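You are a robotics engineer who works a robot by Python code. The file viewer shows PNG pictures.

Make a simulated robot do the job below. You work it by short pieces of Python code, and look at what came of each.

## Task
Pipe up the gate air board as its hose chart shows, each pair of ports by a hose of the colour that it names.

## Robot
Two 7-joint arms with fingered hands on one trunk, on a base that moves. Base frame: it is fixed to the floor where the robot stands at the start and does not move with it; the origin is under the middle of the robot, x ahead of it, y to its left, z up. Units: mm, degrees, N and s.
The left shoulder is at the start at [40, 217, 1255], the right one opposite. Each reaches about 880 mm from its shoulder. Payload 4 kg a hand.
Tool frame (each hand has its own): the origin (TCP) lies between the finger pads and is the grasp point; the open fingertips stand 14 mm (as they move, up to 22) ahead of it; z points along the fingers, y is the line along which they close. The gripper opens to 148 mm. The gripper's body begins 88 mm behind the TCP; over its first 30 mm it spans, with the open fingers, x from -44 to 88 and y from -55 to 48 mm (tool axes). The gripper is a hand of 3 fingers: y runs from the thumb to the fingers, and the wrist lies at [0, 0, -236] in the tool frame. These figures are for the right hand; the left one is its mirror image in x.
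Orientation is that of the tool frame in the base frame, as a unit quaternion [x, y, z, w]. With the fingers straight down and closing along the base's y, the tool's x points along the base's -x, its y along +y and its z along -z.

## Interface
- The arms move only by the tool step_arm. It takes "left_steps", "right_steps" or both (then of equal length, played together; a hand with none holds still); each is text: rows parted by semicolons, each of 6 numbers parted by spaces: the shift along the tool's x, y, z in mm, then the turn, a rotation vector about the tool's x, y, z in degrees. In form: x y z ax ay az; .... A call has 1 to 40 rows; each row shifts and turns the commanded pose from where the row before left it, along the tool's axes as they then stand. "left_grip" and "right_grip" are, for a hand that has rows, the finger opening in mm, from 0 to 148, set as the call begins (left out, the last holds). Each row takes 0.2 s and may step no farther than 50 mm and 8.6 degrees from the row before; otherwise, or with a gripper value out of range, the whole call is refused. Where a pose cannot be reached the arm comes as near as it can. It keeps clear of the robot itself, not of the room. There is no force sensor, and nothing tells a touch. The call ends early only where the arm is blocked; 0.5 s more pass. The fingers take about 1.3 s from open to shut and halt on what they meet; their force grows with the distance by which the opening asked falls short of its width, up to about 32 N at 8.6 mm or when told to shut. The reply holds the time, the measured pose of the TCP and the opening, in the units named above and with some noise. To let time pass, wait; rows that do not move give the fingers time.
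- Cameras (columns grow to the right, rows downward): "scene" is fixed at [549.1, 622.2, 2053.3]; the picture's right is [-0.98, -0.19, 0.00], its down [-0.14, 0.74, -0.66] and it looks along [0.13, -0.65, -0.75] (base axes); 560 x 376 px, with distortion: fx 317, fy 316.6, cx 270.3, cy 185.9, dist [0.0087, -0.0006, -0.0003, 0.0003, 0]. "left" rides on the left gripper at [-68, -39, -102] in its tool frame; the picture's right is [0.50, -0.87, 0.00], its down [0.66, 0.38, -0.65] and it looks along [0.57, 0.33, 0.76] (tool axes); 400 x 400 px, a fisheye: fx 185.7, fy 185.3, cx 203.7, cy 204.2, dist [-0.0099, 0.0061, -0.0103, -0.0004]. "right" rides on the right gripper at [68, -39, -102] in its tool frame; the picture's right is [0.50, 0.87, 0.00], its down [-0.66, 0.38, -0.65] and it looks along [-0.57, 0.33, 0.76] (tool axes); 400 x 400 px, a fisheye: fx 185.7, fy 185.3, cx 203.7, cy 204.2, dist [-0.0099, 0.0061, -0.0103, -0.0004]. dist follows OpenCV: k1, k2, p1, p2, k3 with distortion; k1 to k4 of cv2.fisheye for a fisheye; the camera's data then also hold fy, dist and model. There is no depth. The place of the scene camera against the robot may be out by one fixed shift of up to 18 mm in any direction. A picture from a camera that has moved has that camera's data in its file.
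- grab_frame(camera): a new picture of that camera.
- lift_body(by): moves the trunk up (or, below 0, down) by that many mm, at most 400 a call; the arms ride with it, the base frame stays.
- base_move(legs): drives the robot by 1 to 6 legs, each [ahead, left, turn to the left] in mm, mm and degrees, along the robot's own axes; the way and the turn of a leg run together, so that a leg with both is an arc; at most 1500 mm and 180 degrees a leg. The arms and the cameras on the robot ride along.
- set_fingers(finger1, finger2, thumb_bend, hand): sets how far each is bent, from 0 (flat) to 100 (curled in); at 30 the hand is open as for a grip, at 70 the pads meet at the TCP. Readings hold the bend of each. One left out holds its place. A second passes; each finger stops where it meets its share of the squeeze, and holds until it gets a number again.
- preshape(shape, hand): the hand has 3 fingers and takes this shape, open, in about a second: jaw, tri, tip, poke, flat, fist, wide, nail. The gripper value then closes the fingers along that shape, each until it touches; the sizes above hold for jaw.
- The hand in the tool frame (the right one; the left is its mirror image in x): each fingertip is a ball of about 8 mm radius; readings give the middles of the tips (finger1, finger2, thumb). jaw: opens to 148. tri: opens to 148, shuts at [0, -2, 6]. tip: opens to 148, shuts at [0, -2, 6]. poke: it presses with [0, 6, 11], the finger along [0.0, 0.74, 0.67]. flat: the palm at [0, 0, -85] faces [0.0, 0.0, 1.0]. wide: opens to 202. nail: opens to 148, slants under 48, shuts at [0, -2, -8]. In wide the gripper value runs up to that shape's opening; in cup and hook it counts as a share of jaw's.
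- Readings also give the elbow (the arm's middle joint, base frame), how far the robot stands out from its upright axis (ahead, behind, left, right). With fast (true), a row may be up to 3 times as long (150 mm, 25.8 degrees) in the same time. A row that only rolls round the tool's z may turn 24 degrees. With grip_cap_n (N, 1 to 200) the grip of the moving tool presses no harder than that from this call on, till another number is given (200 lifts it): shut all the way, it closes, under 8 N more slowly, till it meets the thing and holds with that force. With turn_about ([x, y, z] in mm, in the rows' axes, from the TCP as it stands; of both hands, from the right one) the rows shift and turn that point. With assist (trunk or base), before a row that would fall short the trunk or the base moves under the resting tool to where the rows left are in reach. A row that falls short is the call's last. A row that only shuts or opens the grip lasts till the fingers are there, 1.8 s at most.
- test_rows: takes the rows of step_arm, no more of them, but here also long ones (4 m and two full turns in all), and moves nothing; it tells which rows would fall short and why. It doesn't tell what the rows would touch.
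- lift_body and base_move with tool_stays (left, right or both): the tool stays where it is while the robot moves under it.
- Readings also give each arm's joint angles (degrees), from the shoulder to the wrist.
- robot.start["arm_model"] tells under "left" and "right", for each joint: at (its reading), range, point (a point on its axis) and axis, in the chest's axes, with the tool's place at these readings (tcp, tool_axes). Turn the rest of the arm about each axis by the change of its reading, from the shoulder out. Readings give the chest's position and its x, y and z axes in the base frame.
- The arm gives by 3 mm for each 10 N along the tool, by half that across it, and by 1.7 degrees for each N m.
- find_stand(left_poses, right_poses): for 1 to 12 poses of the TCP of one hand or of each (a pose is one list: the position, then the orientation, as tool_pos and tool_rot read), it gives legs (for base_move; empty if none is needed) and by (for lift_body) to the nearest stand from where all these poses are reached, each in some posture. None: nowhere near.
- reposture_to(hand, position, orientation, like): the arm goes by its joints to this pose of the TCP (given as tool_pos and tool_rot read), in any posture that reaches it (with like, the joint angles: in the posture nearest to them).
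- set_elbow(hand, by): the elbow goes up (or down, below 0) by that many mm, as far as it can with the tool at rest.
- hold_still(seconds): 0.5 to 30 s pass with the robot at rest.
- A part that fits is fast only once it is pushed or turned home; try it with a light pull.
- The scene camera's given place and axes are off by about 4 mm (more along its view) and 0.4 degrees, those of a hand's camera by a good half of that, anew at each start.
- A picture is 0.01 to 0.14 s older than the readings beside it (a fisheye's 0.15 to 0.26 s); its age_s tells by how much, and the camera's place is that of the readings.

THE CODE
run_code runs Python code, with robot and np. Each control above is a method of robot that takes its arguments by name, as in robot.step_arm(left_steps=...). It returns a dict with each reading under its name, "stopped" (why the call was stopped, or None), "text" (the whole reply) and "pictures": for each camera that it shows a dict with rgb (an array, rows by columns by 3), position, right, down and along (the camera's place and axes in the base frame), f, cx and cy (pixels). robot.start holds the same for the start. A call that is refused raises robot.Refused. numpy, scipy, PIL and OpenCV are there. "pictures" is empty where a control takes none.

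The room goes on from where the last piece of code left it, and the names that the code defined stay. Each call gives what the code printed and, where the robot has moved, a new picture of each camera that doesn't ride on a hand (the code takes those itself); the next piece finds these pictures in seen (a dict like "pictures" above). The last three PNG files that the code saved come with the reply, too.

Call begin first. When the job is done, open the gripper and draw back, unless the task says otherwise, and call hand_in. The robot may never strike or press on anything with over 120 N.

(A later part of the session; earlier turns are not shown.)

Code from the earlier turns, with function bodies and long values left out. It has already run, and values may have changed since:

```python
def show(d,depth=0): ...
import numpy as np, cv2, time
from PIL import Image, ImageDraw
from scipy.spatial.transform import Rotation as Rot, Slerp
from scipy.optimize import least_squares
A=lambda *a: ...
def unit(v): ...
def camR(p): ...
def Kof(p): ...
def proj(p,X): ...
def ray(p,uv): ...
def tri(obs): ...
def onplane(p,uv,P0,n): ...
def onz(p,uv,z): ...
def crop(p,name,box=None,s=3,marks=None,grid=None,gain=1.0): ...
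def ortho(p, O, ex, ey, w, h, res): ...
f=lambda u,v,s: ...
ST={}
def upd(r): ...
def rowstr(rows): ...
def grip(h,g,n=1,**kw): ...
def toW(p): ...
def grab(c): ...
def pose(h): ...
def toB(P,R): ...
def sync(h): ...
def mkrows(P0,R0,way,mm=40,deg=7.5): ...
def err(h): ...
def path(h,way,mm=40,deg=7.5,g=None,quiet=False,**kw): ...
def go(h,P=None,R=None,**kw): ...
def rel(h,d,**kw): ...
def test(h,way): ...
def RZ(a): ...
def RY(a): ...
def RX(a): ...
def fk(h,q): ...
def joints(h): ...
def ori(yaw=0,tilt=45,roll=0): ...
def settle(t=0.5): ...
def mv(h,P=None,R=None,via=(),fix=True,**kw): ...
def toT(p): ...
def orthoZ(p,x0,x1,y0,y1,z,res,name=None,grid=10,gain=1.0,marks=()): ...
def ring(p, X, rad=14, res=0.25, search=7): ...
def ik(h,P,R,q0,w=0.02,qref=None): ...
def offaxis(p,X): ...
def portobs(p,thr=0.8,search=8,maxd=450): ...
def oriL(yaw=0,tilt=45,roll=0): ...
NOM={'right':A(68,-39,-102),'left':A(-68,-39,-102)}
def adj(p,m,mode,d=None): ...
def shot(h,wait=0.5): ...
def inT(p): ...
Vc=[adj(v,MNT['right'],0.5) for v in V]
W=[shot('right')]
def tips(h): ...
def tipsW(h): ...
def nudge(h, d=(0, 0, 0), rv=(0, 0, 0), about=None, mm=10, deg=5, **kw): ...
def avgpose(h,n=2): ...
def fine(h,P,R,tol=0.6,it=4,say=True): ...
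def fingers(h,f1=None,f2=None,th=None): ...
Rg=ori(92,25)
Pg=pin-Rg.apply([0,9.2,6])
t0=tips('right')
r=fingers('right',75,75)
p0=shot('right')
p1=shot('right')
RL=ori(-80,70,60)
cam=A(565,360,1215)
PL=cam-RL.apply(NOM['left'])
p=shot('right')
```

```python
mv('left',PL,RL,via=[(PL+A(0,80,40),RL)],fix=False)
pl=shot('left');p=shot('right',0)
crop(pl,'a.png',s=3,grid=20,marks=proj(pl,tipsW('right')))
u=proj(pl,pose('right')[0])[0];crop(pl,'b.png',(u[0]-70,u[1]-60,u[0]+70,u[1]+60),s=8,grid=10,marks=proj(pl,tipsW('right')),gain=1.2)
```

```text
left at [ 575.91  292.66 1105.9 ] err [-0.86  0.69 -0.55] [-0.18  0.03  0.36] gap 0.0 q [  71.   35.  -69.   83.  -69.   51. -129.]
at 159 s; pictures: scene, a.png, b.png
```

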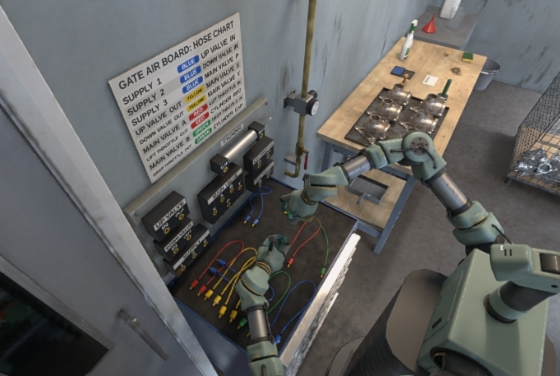

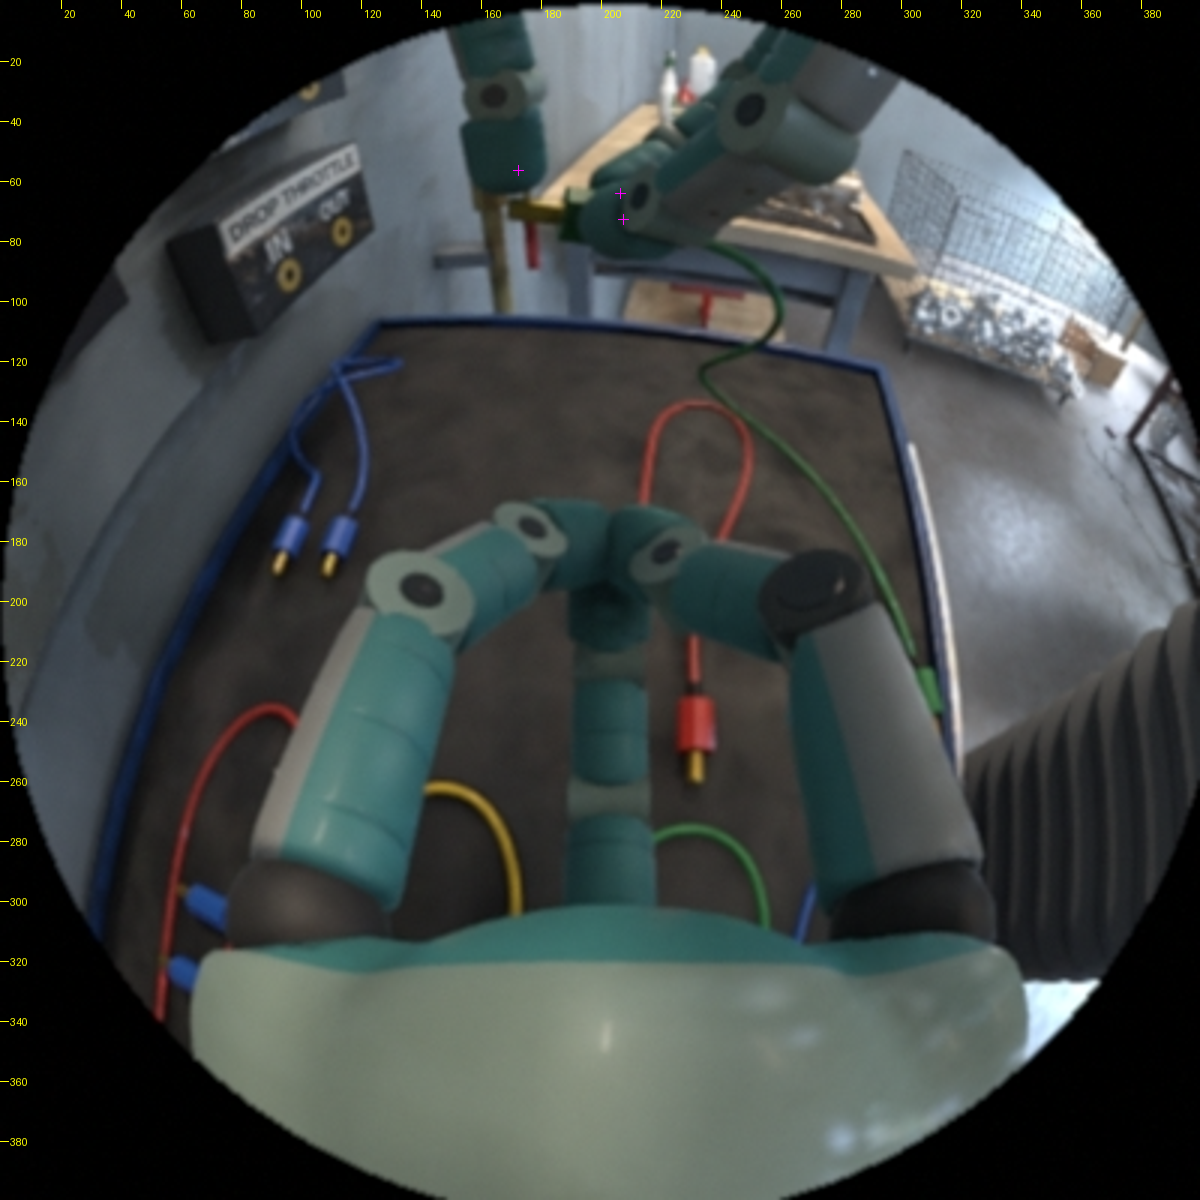

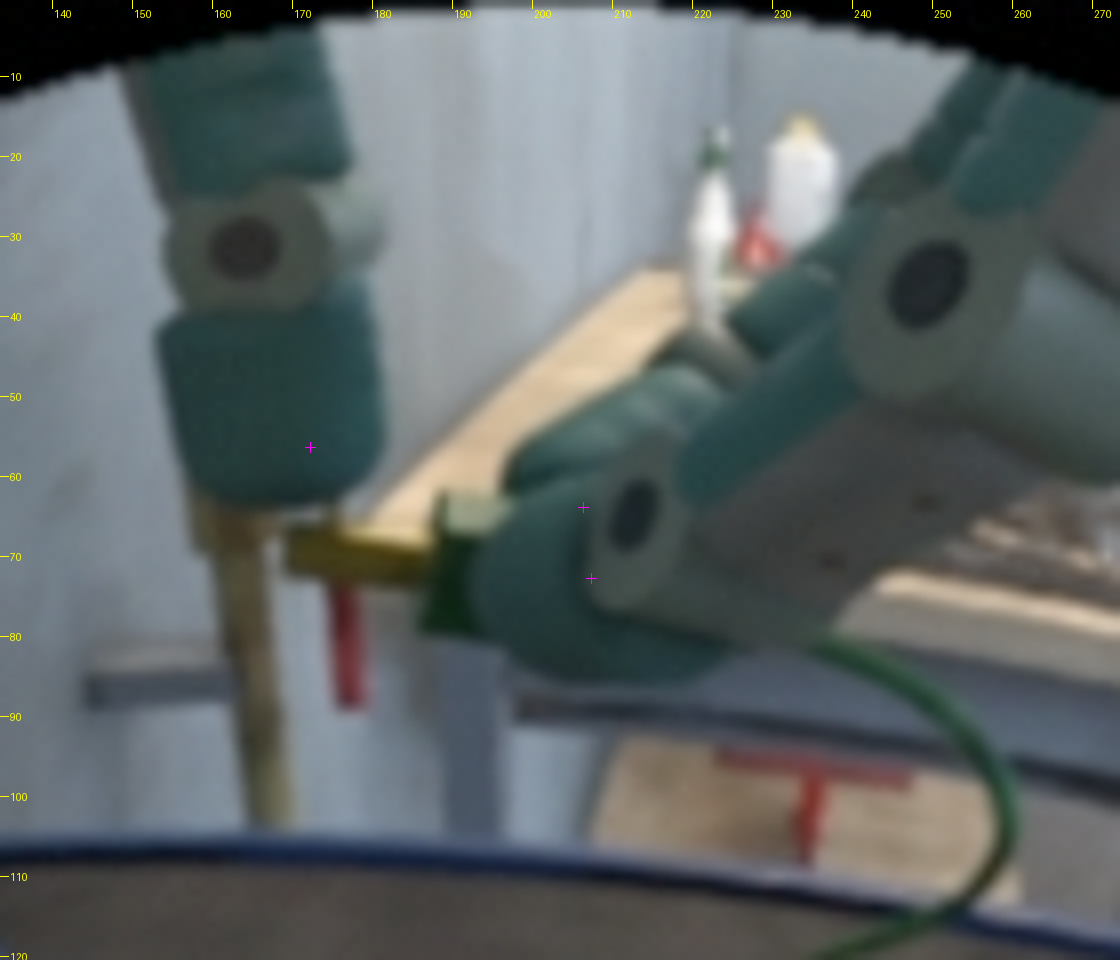

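```python
def both(w=0.5):
    pl=shot('left',w);p=shot('right',0);return p,pl
def pair(p,pl,s=5,X=None,g=1.25):
    if X is None: X=pose('right')[0]
    out=[]
    for v in (p,pl):
        u=np.clip(proj(v,X)[0],(50,40),(350,360)).round();out.append(np.array(crop(v,None,(u[0]-50,u[1]-40,u[0]+50,u[1]+40),s=s,grid=20,gain=g)))
    return np.vstack(out)
I=[]
for b in (66,70,74):
    fingers('right',th=b);I.append(pair(*both()))
Image.fromarray(np.hstack(I)).save('a.png')
```

```text
right bend [67.0, 70.0, 67.0] tips [[14.4, 2.1, 6.1], [-7.0, 7.6, 3.5], [0.0, -14.1, 5.3]]
right bend [70.0, 72.0, 70.0] tips [[9.6, 1.1, 4.1], [-3.0, 6.0, 2.8], [0.4, -7.7, 5.9]]
right bend [70.0, 72.0, 70.0] tips [[10.3, 1.5, 3.8], [-3.0, 6.0, 2.8], [0.9, -6.0, 4.1]]
at 164 s; pictures: scene, a.png
```

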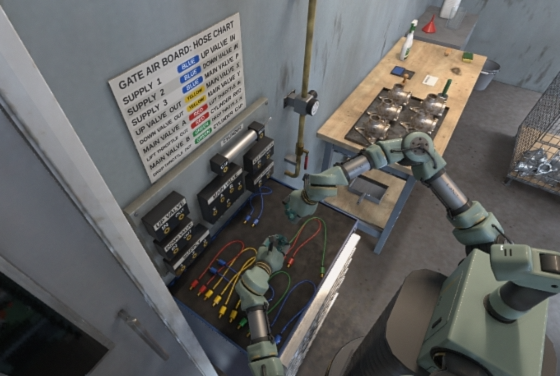

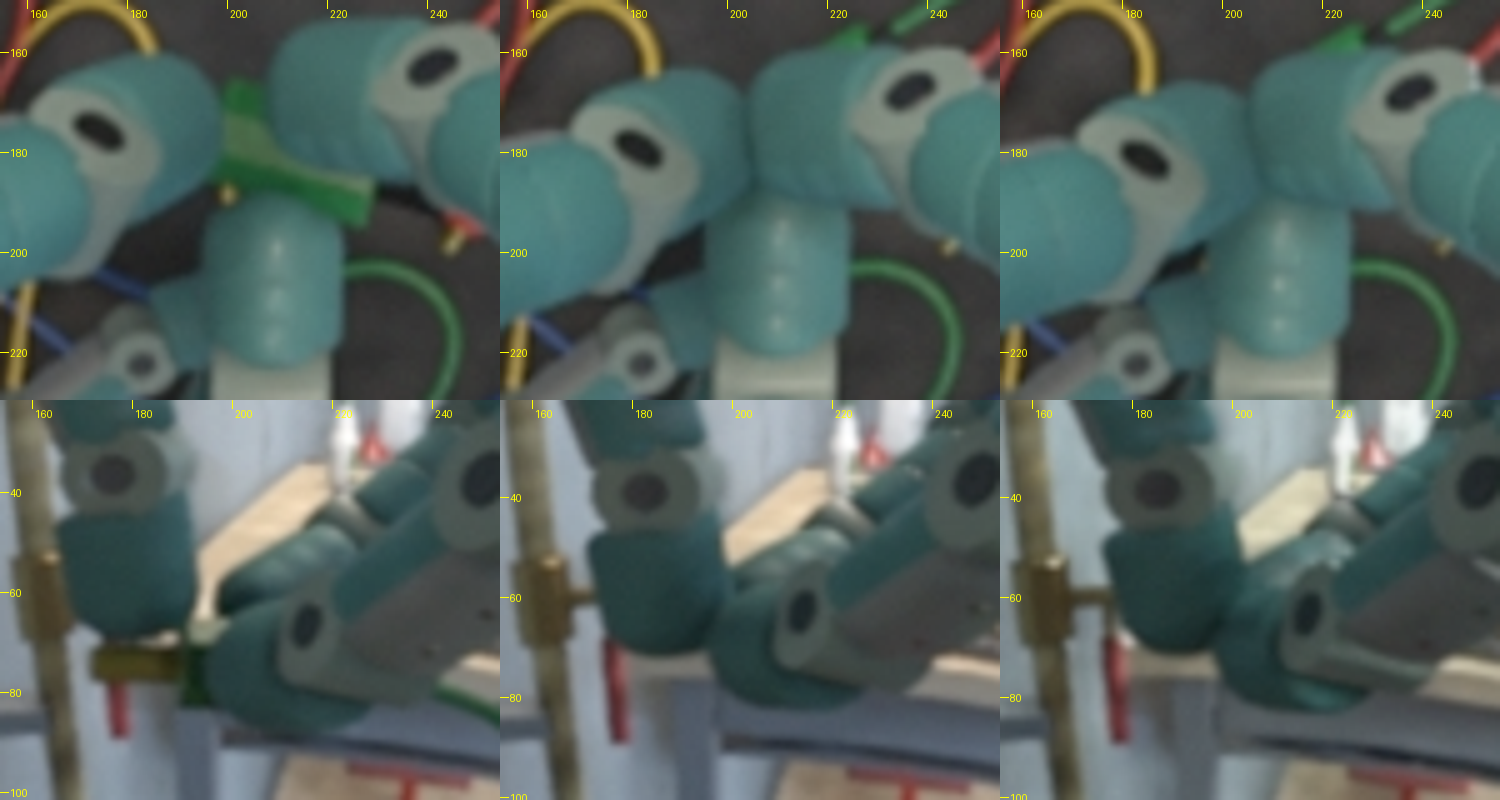

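```python
mv('left',A(520,520,1260),ori(-40,55,20),via=[(PL+A(0,100,60),RL)],fix=False)
upd(robot.preshape(shape='jaw',hand='right'))
mv('right',A(560,200,1120),ori(30,20),fix=False)
p=shot('right');crop(p,'a.png',s=3,grid=20);orthoZ(p,380,850,-60,630,969,0.5,'b.png',grid=50,gain=1.3)
```

```text
left at [ 521.3   518.81 1261.2 ] err [ 1.3  -1.19  1.2 ] [ 0.14 -0.27 -0.09] gap 0.0 q [ 105.   67.  -82.  114. -102.   62.  -26.]
right at [ 559.47  200.12 1119.2 ] err [-0.53  0.12 -0.8 ] [-0.26 -0.04  0.34] gap 147.8 q [ 118.   24. -118.   93.  -95.   67.   15.]
at 170 s; pictures: scene, a.png, b.png
```

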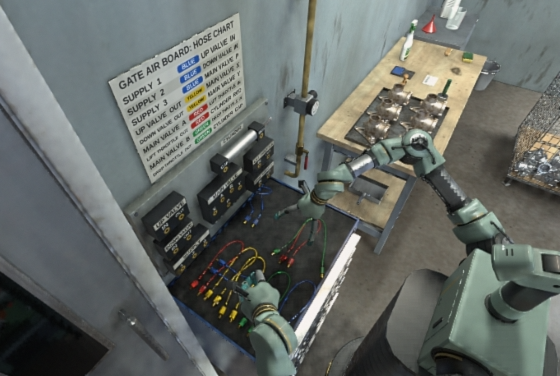

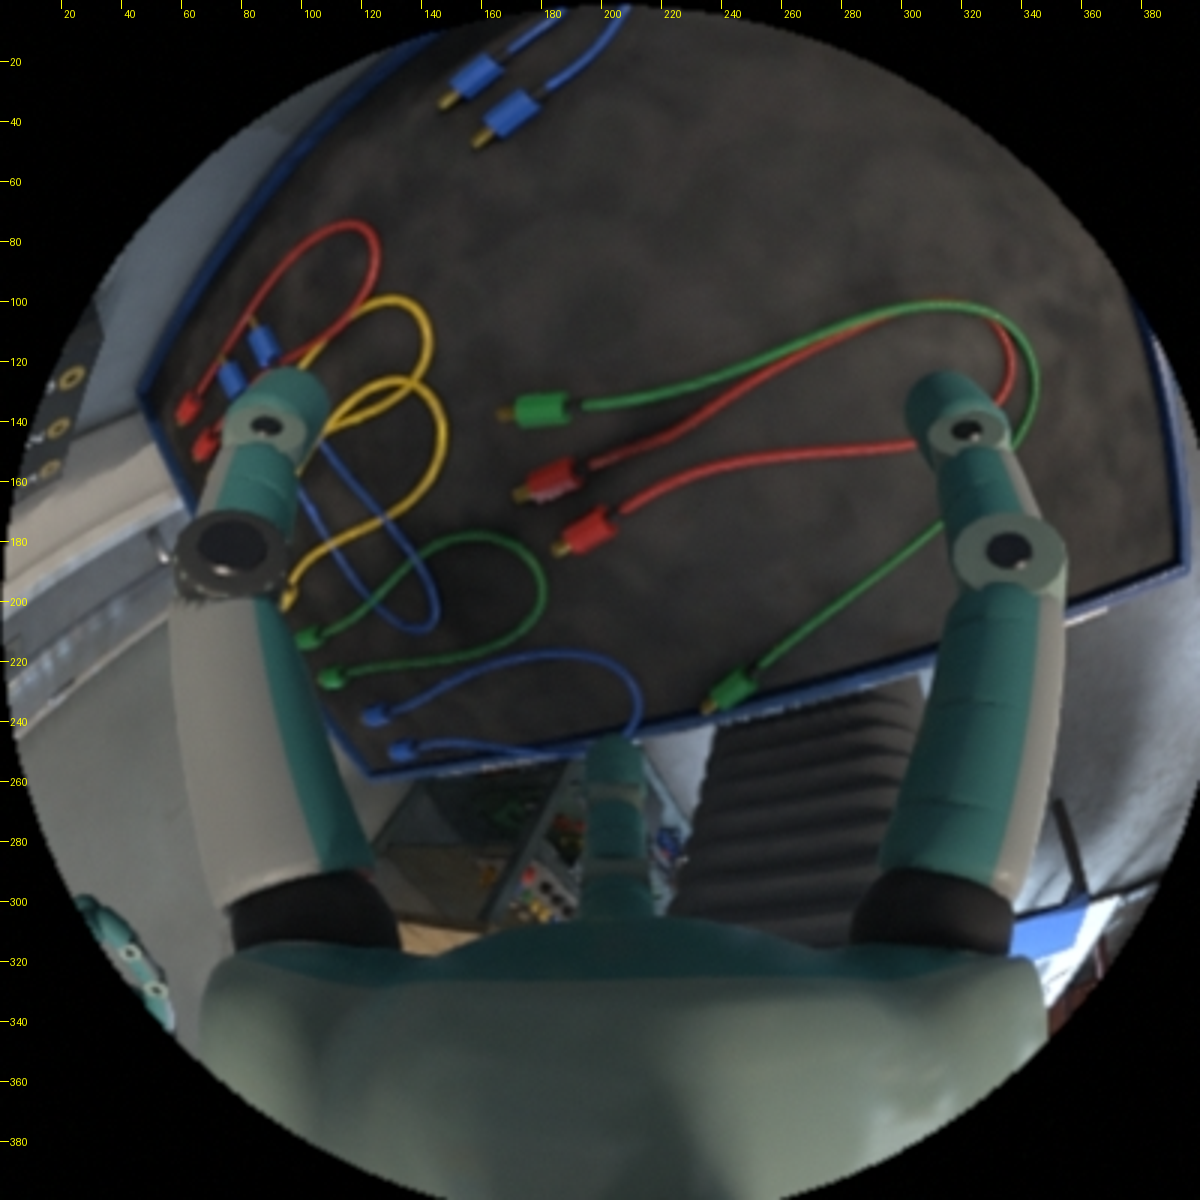

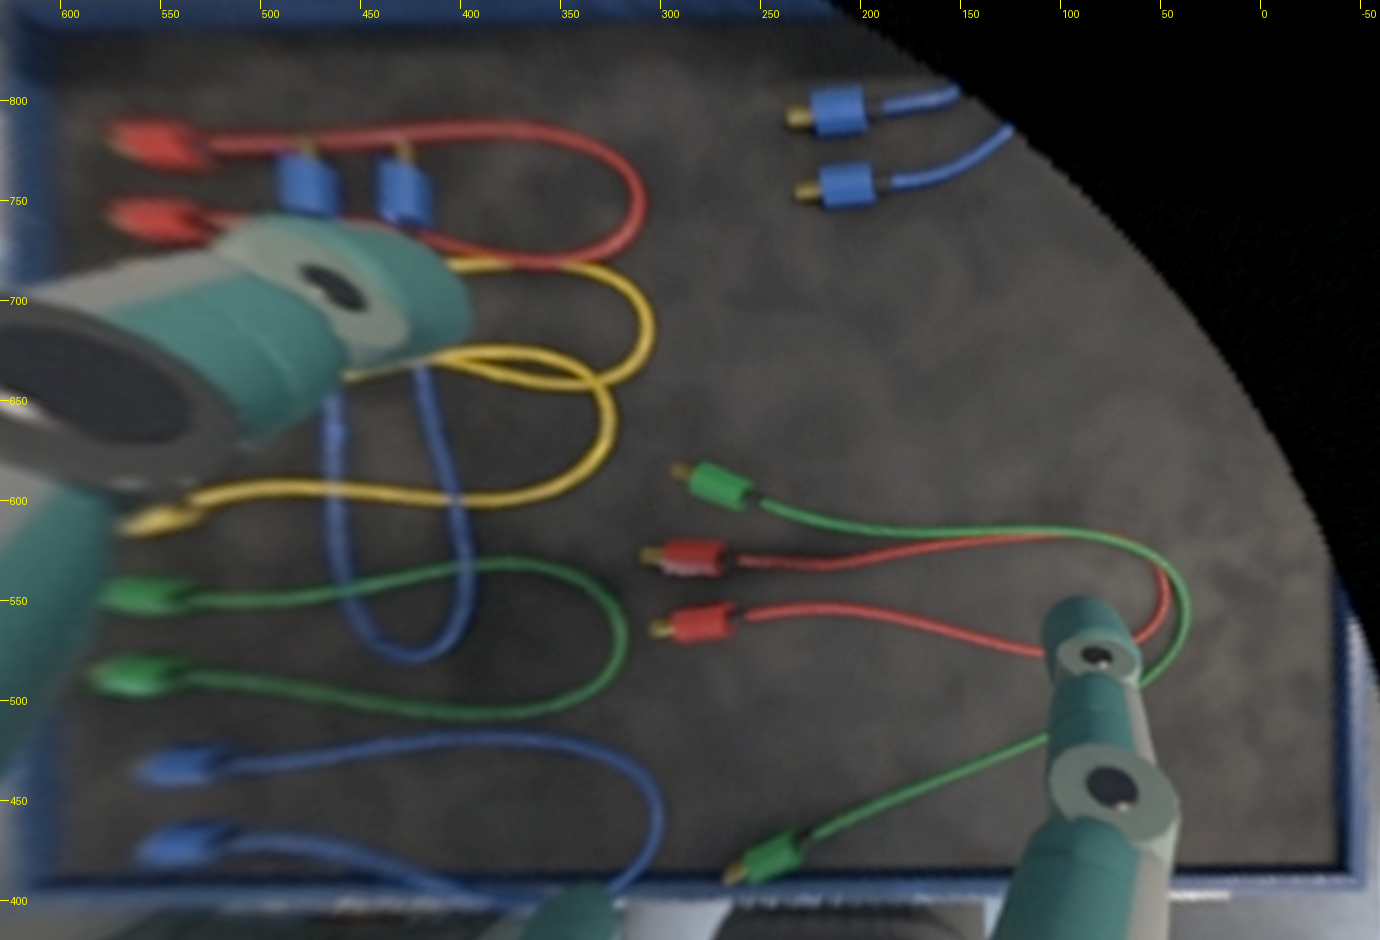

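```python
src6=r'''
from scipy.ndimage import map_coordinates, gaussian_filter1d
DIM=dict(rb=8.4,hb=12.0,rs=3.7,ls=14.5,rk=4.2,lk=9.0)
def keyim(rgb,col):
    R,G,B_=[rgb[...,i].astype(np.float32) for i in range(3)]
    return {'green':G-np.maximum(R,B_),'red':R-np.maximum(G,B_),'blue':B_-np.maximum(R,G),'yellow':(R+G)/2-B_,'brass':(R+G)/2-B_}[col].clip(0,None)
def tealim(rgb):
    R,G,B_=[rgb[...,i].astype(np.float32) for i in range(3)]
    m=(G+B_)/2
    return ((m-R>0.22*m)&(np.abs(G-B_)<0.17*m+2)&(m>22)).astype(np.float32)
def frame(d):
    d=unit(d);a=unit(np.cross(d,[0.3,0.5,0.81]));return np.array([d,a,np.cross(d,a)]).T
def cylpts(s0,s1,r,n=40):
    t=np.arange(n)*2*np.pi/n
    return np.vstack([np.c_[np.full(n,s),r*np.cos(t),r*np.sin(t)] for s in(s0,s1)])
def parts(D=None):
    D=D or DIM
    return {'body':cylpts(-D['hb'],D['hb'],D['rb']),'stem':cylpts(D['hb'],D['hb']+D['ls'],D['rs']),'boot':cylpts(-D['hb']-D['lk']-8,-D['hb'],D['rk'])}
def hulls(p,c,F):
    H={}
    for k,m in parts().items():
        uv=proj(p,c+m@F.T);i=cv2.convexHull(uv.astype(np.float32),returnPoints=False)[:,0];H[k]=(uv[i],m[i])
    return H
def edgesamples(p,c,F,col,rng_=4.0,useteal=True):
    H=hulls(p,c,F);out=[];teal=tealim(p['rgb'])
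    for k in('body','stem'):
        K=keyim(p['rgb'],col if k=='body' else 'brass');uv,m=H[k];cen=uv.mean(0)
        uv=np.vstack([uv,uv[:1]]);m=np.vstack([m,m[:1]]);L=np.r_[0,np.cumsum(np.linalg.norm(np.diff(uv,axis=0),axis=1))]
        for s in np.arange(0.5,L[-1],1.0):
            i=min(np.searchsorted(L,s)-1,len(uv)-2);t=(s-L[i])/(L[i+1]-L[i]+1e-9)
            q=uv[i]*(1-t)+uv[i+1]*t;mm=m[i]*(1-t)+m[i+1]*t;e=unit(uv[i+1]-uv[i]);n=A(e[1],-e[0])
            if n@(q-cen)<0:n=-n
            if any(cv2.pointPolygonTest(H[o][0].astype(np.float32),(float(q[0]),float(q[1])),True)>-1.8 for o in H if o!=k): continue
            ts=np.arange(-rng_-1.5,rng_+1.51,0.25);xy=q[None]+ts[:,None]*n
            if xy.min()<1 or xy.max()>398: continue
            pr=map_coordinates(K,[xy[:,1],xy[:,0]],order=1)
            g=-gaussian_filter1d(pr,2.0,order=1,mode='nearest')*4
            g2=g*(np.abs(ts)<=rng_)*np.exp(-(ts/(2*rng_))**2)
            j=g2.argmax()
            if g[j]<3 or j<6 or j>len(ts)-7: continue
            if pr[j+6]>0.55*pr[j-6]: continue
            if useteal and map_coordinates(teal,[xy[max(j-8,0):j+13,1],xy[max(j-8,0):j+13,0]],order=0).max()>0: continue
            w=np.clip(g[j-5:j+6],0,None)**2;tt=(ts[j-5:j+6]*w).sum()/w.sum()
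            out.append((mm,q+tt*n,n,k))
    return out
def fitplug(ps,c0,d0,col,sc=(5,5,5),sd=(0.3,0.3,0.3),it=(6,4,3,2,2),useteal=True,shift=0.0):
    c0=A(c0);d0=unit(d0);c=c0.copy();F=frame(d0);off=np.zeros((len(ps),2))
    for rg in it:
        S=[]
        for p,o in zip(ps,off):
            q=dict(p);q['cx']=p['cx']+o[0];q['cy']=p['cy']+o[1];S.append(edgesamples(q,c,F,col,rg,useteal))
        def un(x): return c+x[:3],Rot.from_rotvec(F[:,1]*x[3]/20+F[:,2]*x[4]/20).as_matrix()@F
        def fn(x):
            c1,F1=un(x);r=[(c1-c0)/A(sc),(F1[:,0]-d0)/A(sd)];o=x[5:].reshape(-1,2)
            for p,s,oo in zip(ps,S,o):
                if s: r.append(((proj(p,c1+A([a[0] for a in s])@F1.T)+oo-A([a[1] for a in s]))*A([a[2] for a in s])).sum(1)/0.6)
            r.append(o[0]/1e-3);r.append(o[1:].ravel()/max(shift,1e-3))
            return np.concatenate(r)
        z=least_squares(fn,np.r_[np.zeros(5),off.ravel()],loss='soft_l1',f_scale=0.7 if rg<4 else 2);c,F=un(z.x);off=z.x[5:].reshape(-1,2)
    res=z.fun[6:-2*len(ps)]*0.6
    return dict(c=c,d=F[:,0],F=F,S=S,ps=ps,off=off,n=[(sum(a[3]=='body' for a in s),sum(a[3]=='stem' for a in s)) for s in S],rms=float(np.sqrt(np.mean(res**2))) if len(res) else 9,tip=c+F[:,0]*(DIM['hb']+DIM['ls']))
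def drawfit(z,s=7,half=(40,34),gain=1.3,extra=()):
    out=[]
    for p,S,o in zip(z['ps'],z['S'],z['off']):
        u=np.clip(proj(p,z['c']+5*z['d'])[0].round(),half,400-A(half));b=(u[0]-half[0],u[1]-half[1],u[0]+half[0],u[1]+half[1])
        I=crop(p,None,b,s=s,grid=10,gain=gain,marks=proj(p,extra) if len(extra) else None);D=ImageDraw.Draw(I);T=lambda q:tuple((q-A(b[:2])+.5)*s)
        for k,(uv,m) in hulls(p,z['c'],z['F']).items():
            if k!='boot': D.line([T(q+o) for q in np.vstack([uv,uv[:1]])],fill=(255,255,255))
        for a in S:
            x,y=T(a[1]);D.ellipse([x-1,y-1,x+1,y+1],fill=(255,0,255))
        out.append(np.array(I))
    return np.hstack(out)
def yawv(a): return A(np.cos(np.radians(a)),np.sin(np.radians(a)),0)
def yawof(d): return float(np.degrees(np.arctan2(d[1],d[0])))
ZT=971.0
def trayfit(ps,x,y,yaw,col,sz=0.3):
    z=fitplug(ps,(x,y,ZT),yawv(yaw),col,sc=(8,8,sz),sd=(.3,.3,.01));print('plug',z['c'],'yaw %.1f'%yawof(z['d']),z['n'],'rms %.2f'%z['rms']);return z
def save(im,name='a.png'): Image.fromarray(np.asarray(im)).save(name)
'''
open('lib6.py','w').write(src6); exec(src6)
z=fitplug(W,(484,224.5,971),yawv(92),'green',shift=0.7);print(z['c'],z['d'],z['n'],z['rms'],z['off'])
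z2=fitplug(W,(539,280,971),yawv(98),'red',shift=0.7);print(z2['c'],z2['d'],z2['n'],z2['rms'],z2['off'])
save(np.vstack([drawfit(z,6),drawfit(z2,6)]))
z=trayfit([p],607,272,70,'green');save(drawfit(z),'b.png')
```

```text
[481.69 225.41 962.68] [-0.06  0.99 -0.09] [(53, 26), (49, 24), (67, 26)] 0.41136838590729186 [[ 0.   -0.  ]
 [-0.52  2.65]
 [-0.15  0.49]]
[538.67 279.94 965.8 ] [-0.14  0.99 -0.07] [(59, 21), (57, 19), (65, 18)] 0.2681526531316701 [[ 0.   -0.  ]
 [-0.09  1.8 ]
 [ 0.23  0.77]]
plug [605.95 266.58 970.96] yaw 68.4 [(36, 14)] rms 0.27
at 170 s; pictures: a.png, b.png
```

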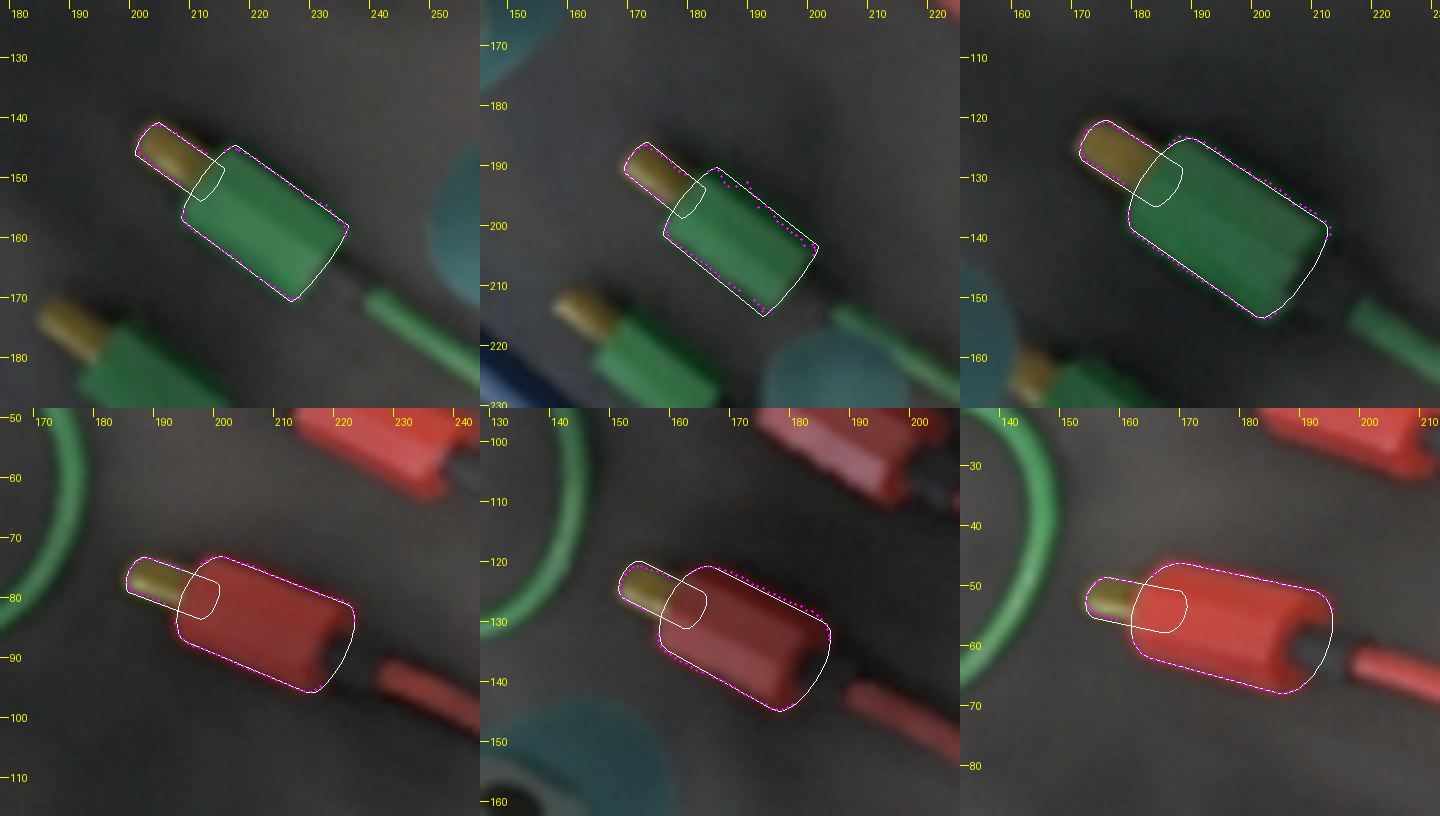

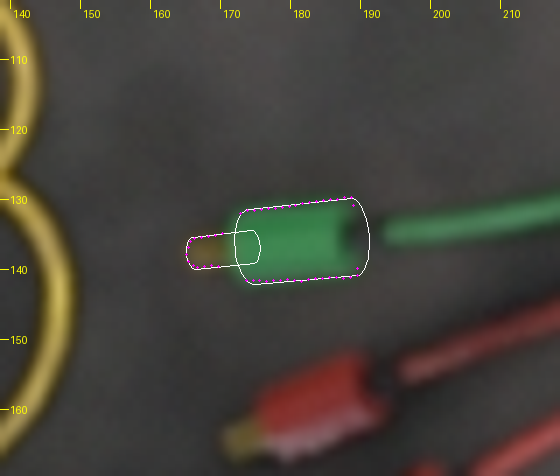

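```python
DIM.update(rb=7.7,hb=11.8,rs=3.4,ls=14)
for (x,y,yw,col) in [(484,224.5,92,'green'),(444.5,222.5,92,'green'),(539,280,98,'red'),(579,280,90,'red')]:
    for v in W+[Vc[2]]:
        z=fitplug([v],(x,y,971),yawv(yw),col,sc=(8,8,.01),sd=(.3,.3,.01))
        dist=np.linalg.norm(z['c']-v['position']);vv=v['position']-z['c'];vv-=z['d']*(vv@z['d']);el=np.degrees(np.arctan2(vv[2],vv[0]))
        ax=unit(np.diff(proj(v,[z['c'],z['c']+z['d']]),axis=0)[0]);o={}
        for m,q,n,k in z['S'][0]:
            e=(q-proj(v,z['c']+z['F']@m)[0])@n*dist/185.5
            key=k+('_side' if abs(n@ax)<0.3 else '_front' if n@ax>0.8 else '_rear' if n@ax<-0.8 else '_x');o.setdefault(key,[]).append(e)
        print(col,z['c'][:2],'%.1f'%yawof(z['d']),'el %.0f'%el,'d %.0f'%dist,{k:round(float(np.mean(a)),2) for k,a in sorted(o.items()) if '_x' not in k})
```

```text
green [484.69 224.24] 91.1 el 70 d 189 {'body_front': 0.36, 'body_rear': -0.21, 'body_side': 0.2, 'stem_front': -0.45, 'stem_side': -0.05}
green [484.66 222.91] 90.7 el 53 d 202 {'body_front': 0.59, 'body_rear': -0.34, 'body_side': -0.48, 'stem_front': -0.45, 'stem_side': -0.17}
green [484.18 222.54] 93.1 el 71 d 157 {'body_front': 0.25, 'body_rear': -0.25, 'body_side': 0.4, 'stem_front': -0.3, 'stem_side': -0.17}
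green [483.88 224.2 ] 92.4 el 96 d 149 {'body_front': -0.08, 'body_rear': -0.41, 'body_side': 0.37, 'stem_front': -0.12, 'stem_side': -0.55}
green [445.37 222.11] 91.0 el 60 d 205 {'body_front': 0.43, 'body_rear': -0.79, 'body_side': 0.11, 'stem_front': -0.27, 'stem_side': -0.21}
green [443.26 221.04] 85.3 el 45 d 229 {'body_front': 1.41, 'body_rear': -0.51, 'body_side': -1.29, 'stem_front': -0.27, 'stem_side': -0.2}
green [445.73 220.28] 91.7 el 58 d 173 {'body_front': -0.01, 'body_rear': -0.15, 'body_side': 0.2, 'stem_side': -0.05}
green [444.32 222.21] 90.3 el 81 d 150 {'body_front': -0.1, 'body_rear': -0.33, 'body_side': 0.33, 'stem_front': -0.13, 'stem_side': -0.41}
red [538.98 277.67] 97.5 el 90 d 190 {'body_front': 0.5, 'body_rear': -0.24, 'body_side': 0.45, 'stem_front': -0.55, 'stem_side': -0.02}
red [539.27 276.44] 99.0 el 72 d 188 {'body_front': 0.41, 'body_rear': -0.25, 'body_side': 0.66, 'stem_front': -0.53, 'stem_side': 0.05}
red [538.02 275.44] 97.9 el 97 d 171 {'body_front': 0.29, 'body_rear': 0.0, 'body_side': 0.35, 'stem_front': -0.32, 'stem_side': -0.15}
red [537.75 277.69] 97.6 el 117 d 164 {'body_front': 0.32, 'body_rear': -0.35, 'body_side': 0.35, 'stem_front': -0.58, 'stem_side': -0.34}
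red [579.09 279.4 ] 89.7 el 100 d 193 {'body_front': 0.42, 'body_rear': -0.19, 'body_side': 0.43, 'stem_front': -0.43, 'stem_side': -0.05}
red [579.06 278.09] 90.0 el 81 d 178 {'body_front': 0.54, 'body_rear': -0.04, 'body_side': 0.67, 'stem_front': -0.39, 'stem_side': 0.04}
red [577.8  277.27] 89.3 el 107 d 178 {'body_front': 0.31, 'body_rear': -0.01, 'body_side': 0.42, 'stem_front': -0.33, 'stem_side': -0.09}
red [577.42 279.27] 89.1 el 127 d 185 {'body_front': 0.37, 'body_rear': -0.33, 'body_side': 0.31, 'stem_front': -0.5, 'stem_side': -0.53}
at 170 s; pictures: none, as the robot has not moved
```

```python
DIM.update(rb=8.1,hb=11.9,rs=3.25,ls=13.5)
Rg=ori(68,10)
mv('right',A(606,267,1030),Rg,g=0,fix=False)
p=shot('right');z=trayfit([p],606,267,68,'green');save(drawfit(z))
tc=tips('right').mean(0);print(tips('right'))
def descend(h,zmin,step=1.5,thr=0.45,which=(0,1,2)):
    t0=tips(h)
    while tipsW(h)[list(which),2].min()>zmin:
        nudge(h,(0,0,-step))
        dd=np.linalg.norm(tips(h)-t0,axis=1)
        if dd.max()>thr: print('touch',dd,'tips z',tipsW(h)[:,2]);return True
    print('no touch, tips z',tipsW(h)[:,2]);return False
fine('right',A(606,267,992)-Rg.apply(tc),Rg,tol=1)
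descend('right',982)
p=shot('right');crop(p,'b.png',(100,100,300,300),s=4,grid=20,gain=1.3)
```

```text
right at [ 608.32  267.21 1031.2 ] err [2.32 0.21 1.2 ] [-0.04  0.55 -0.37] gap 113.1 q [ 101.    5. -117.   54.  -83.   80.  -48.]
plug [607.27 269.57 970.78] yaw 68.0 [(61, 31)] rms 0.26
[[ 49.9  27.3   5.5]
 [-47.3  27.    6.2]
 [ -0.5 -59.1   6.5]]
right fine [603.82 264.51 998.  ] left [ 0.55  0.32 -0.3 ] 3
touch [0.   2.22 0.  ] tips z [985.02 984.99 987.09]
at 182 s; pictures: scene, a.png, b.png
```

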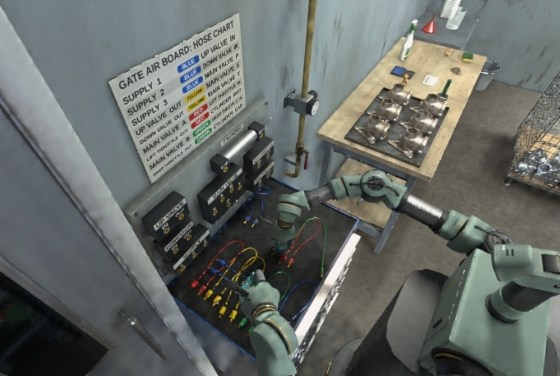

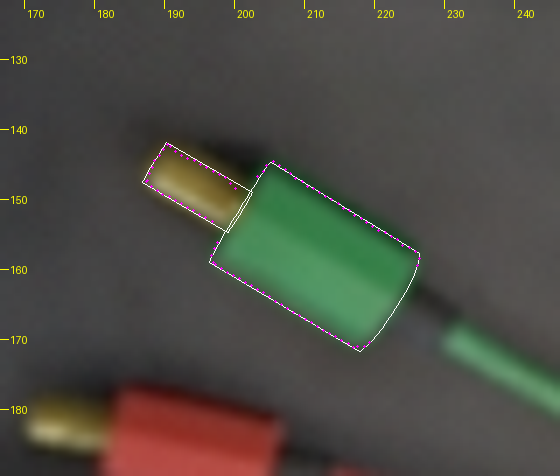

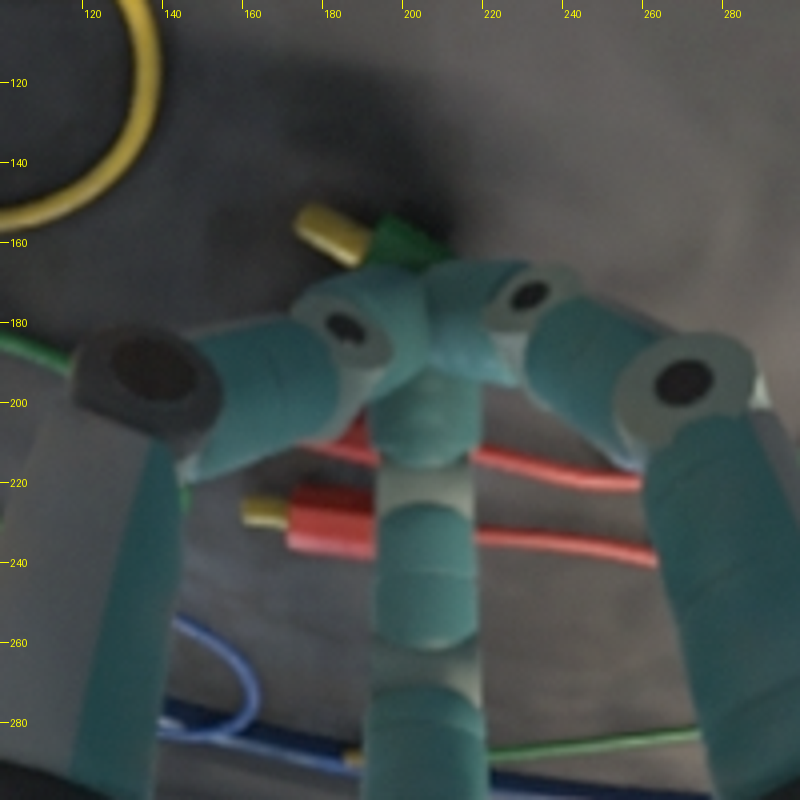

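```python
nudge('right',(0,0,-1.0));nudge('right',(45,-15,0),mm=6);print(tips('right'),pose('right')[0])
p1=shot('right')
nudge('right',(0,0,45),mm=15);grip('right',60)
p=shot('right');save(np.hstack([np.array(crop(v,None,(100,80,300,280),s=4,grid=20,gain=1.3)) for v in(p1,p)]))
orthoZ(p,380,850,-60,400,969,0.5,'b.png',grid=50,gain=1.3)
```

```text
[[ 4.4  2.8  5.6]
 [-3.6  3.4  5.5]
 [-0.2 -6.   5. ]] [646.43 249.   987.9 ]
at 188 s; pictures: scene, a.png, b.png
```

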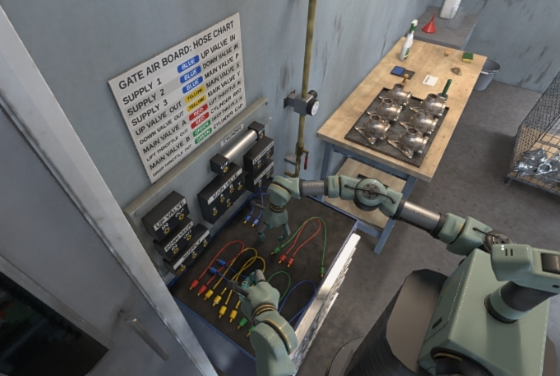

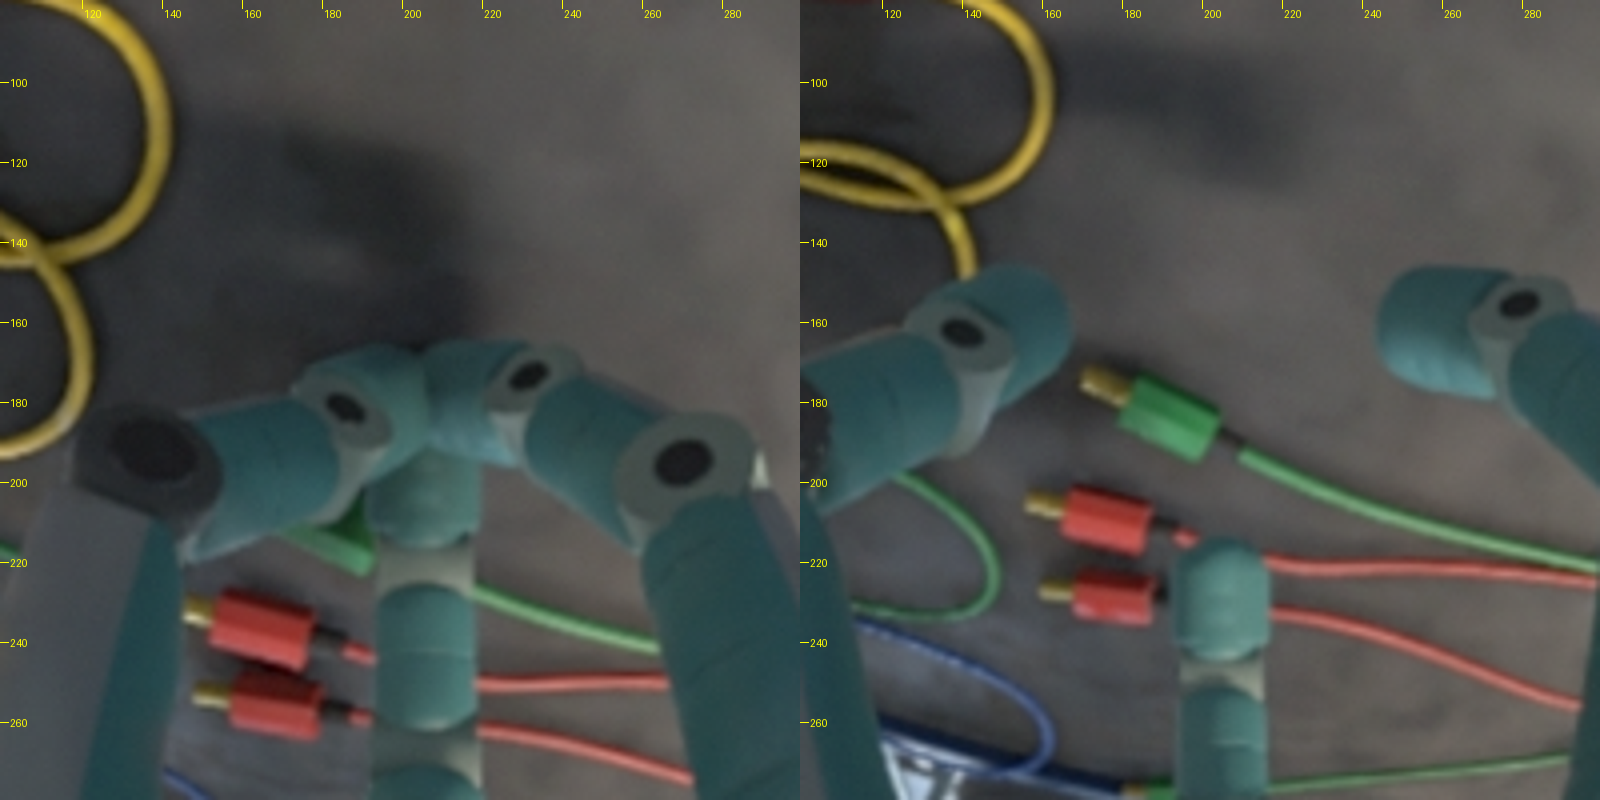

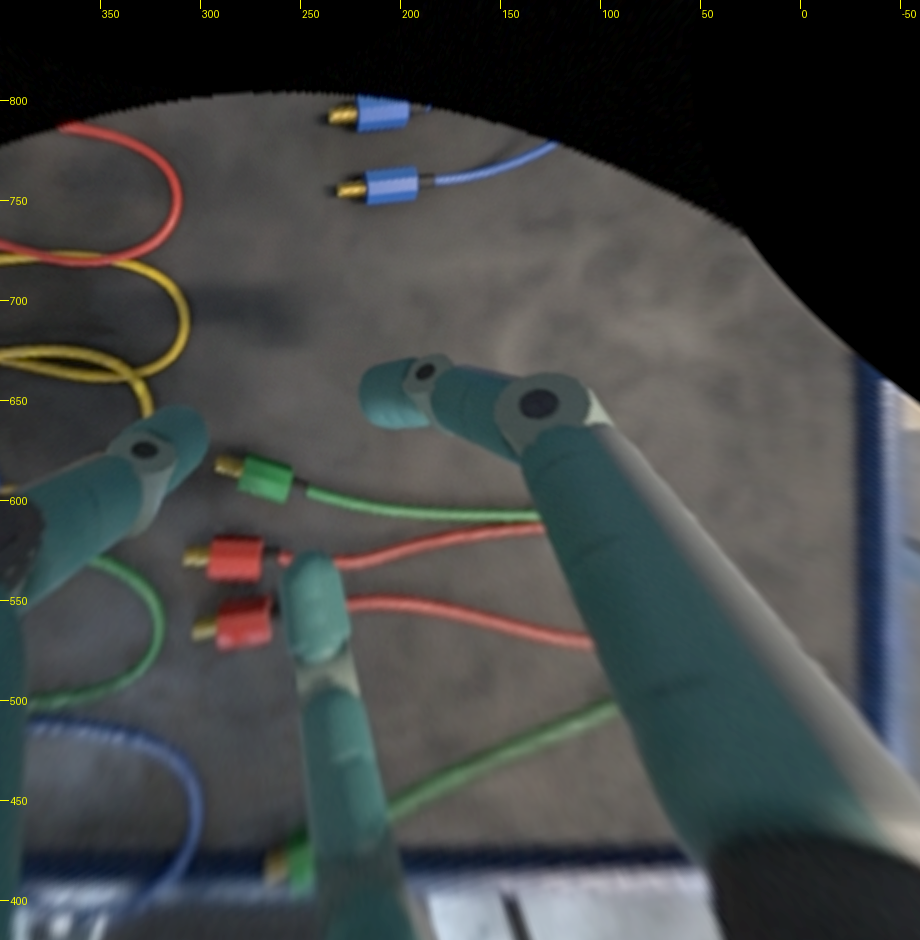

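```python
z=trayfit([p],610,267,73,'green');yw=yawof(z['d'])
Rg=ori(yw-90,0);Pg=z['c']-Rg.apply([0,-3,6])
grip('right',38)
mv('right',Pg+A(0,0,40),Rg,fix=False)
p=shot('right');z=trayfit([p],*z['c'][:2],yw,'green');yw=yawof(z['d']);Rg=ori(yw-90,0);Pg=z['c']-Rg.apply([0,-3,6])
fine('right',Pg+A(0,0,20),Rg,tol=1);nudge('right',(0,0,-14));fine('right',Pg+A(0,0,5),Rg,tol=1)
descend('right',969)
p0=shot('right');print(tips('right'))
grip('right',0,grip_cap_n=12);p1=shot('right');print(tips('right'),ST['right_finger_gap'])
nudge('right',(0,0,20),mm=7);p2=shot('right');print(tips('right'),ST['right_finger_gap'])
def strip(ps,box=(155,135,265,245),s=4,name='a.png',gain=1.3): save(np.hstack([np.array(crop(v,None,box,s=s,grid=20,gain=gain)) for v in ps]),name)
strip([p0,p1,p2])
```

```text
plug [611.72 267.51 970.68] yaw 71.2 [(54, 28)] rms 0.36
right at [ 608.51  269.03 1015.1 ] err [-0.37  0.56 -1.58] [ 0.25 -0.23 -0.39] gap 37.9 q [ 100.   -4. -123.   41.  -85.   91.   31.]
plug [610.92 266.22 970.77] yaw 72.4 [(68, 22)] rms 0.24
right fine [608.71 267.05 997.3 ] left [-0.65  0.07 -0.53] 1
right fine [607.94 266.83 982.7 ] left [ 0.12  0.3  -0.93] 2
no touch, tips z [969.05 969.12 968.93]
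[[ 22.8  14.5   6.4]
 [-22.8  12.2   6. ]
 [  0.4 -27.1   6.4]]
[[ 12.2   8.3   3.8]
 [-11.6   8.3   3.9]
 [  0.2 -16.5   4.8]] 19.9
[[ 12.5   9.5   4.4]
 [ -9.8   7.3   2.8]
 [  0.1 -17.    6.6]] 19.8
at 206 s; pictures: scene, a.png
```

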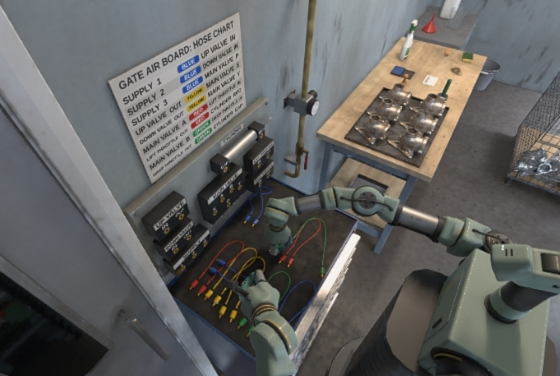

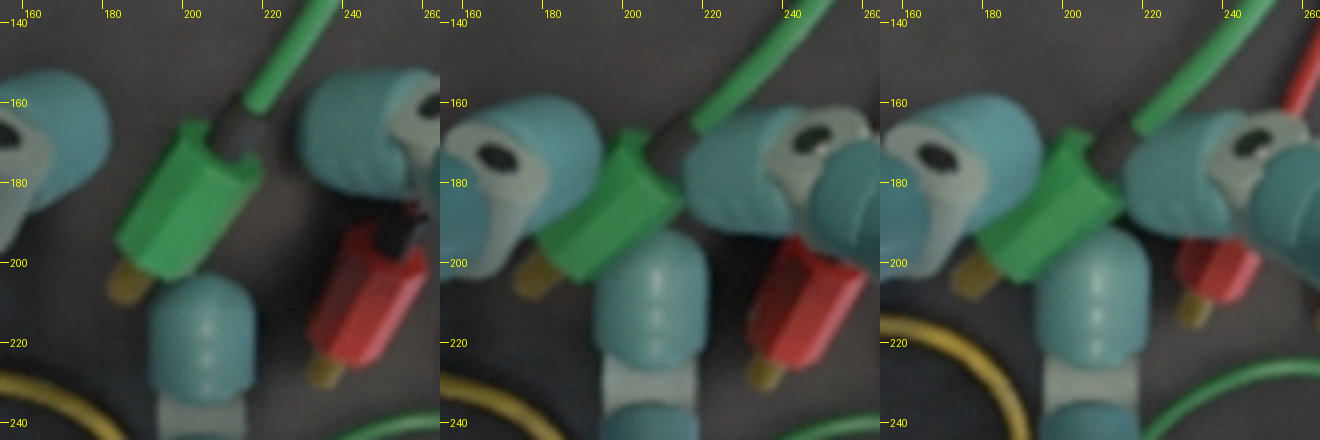

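```python
P0,R0_=pose('right')
mv('right',A(645,225,P0[2]),RZ(-15)*R0_,fix=False,mm=12,deg=4)
nudge('right',(0,0,976-pose('right')[0][2]),mm=6)
grip('right',40);nudge('right',(0,0,50),mm=15)
mv('right',A(620,180,1040),ori(50,45),fix=False)
p=shot('right');orthoZ(p,380,850,-60,400,969,0.5,'b.png',grid=50,gain=1.3)
```

```text
!! ['right hand out of reach, approached as far as the arm can: row 5 (row 5: the arm is stretched; short by 11.0 mm and 3.0 degrees)', "right joints allow a turn about the tool's z of: [160.0, -190.0]"]
right at [637.96 234.79 994.  ] err [0. 0. 0.] [0. 0. 0.] gap 19.7 q [  90.  -12. -127.    8.  -86.  103.   16.]
right at [ 616.64  179.88 1037.6 ] err [-3.36 -0.12 -2.4 ] [-0.18 -0.05 -0.22] gap 39.4 q [  96.   38. -110.   91.  -97.   33.   -5.]
at 216 s; pictures: scene, b.png
```

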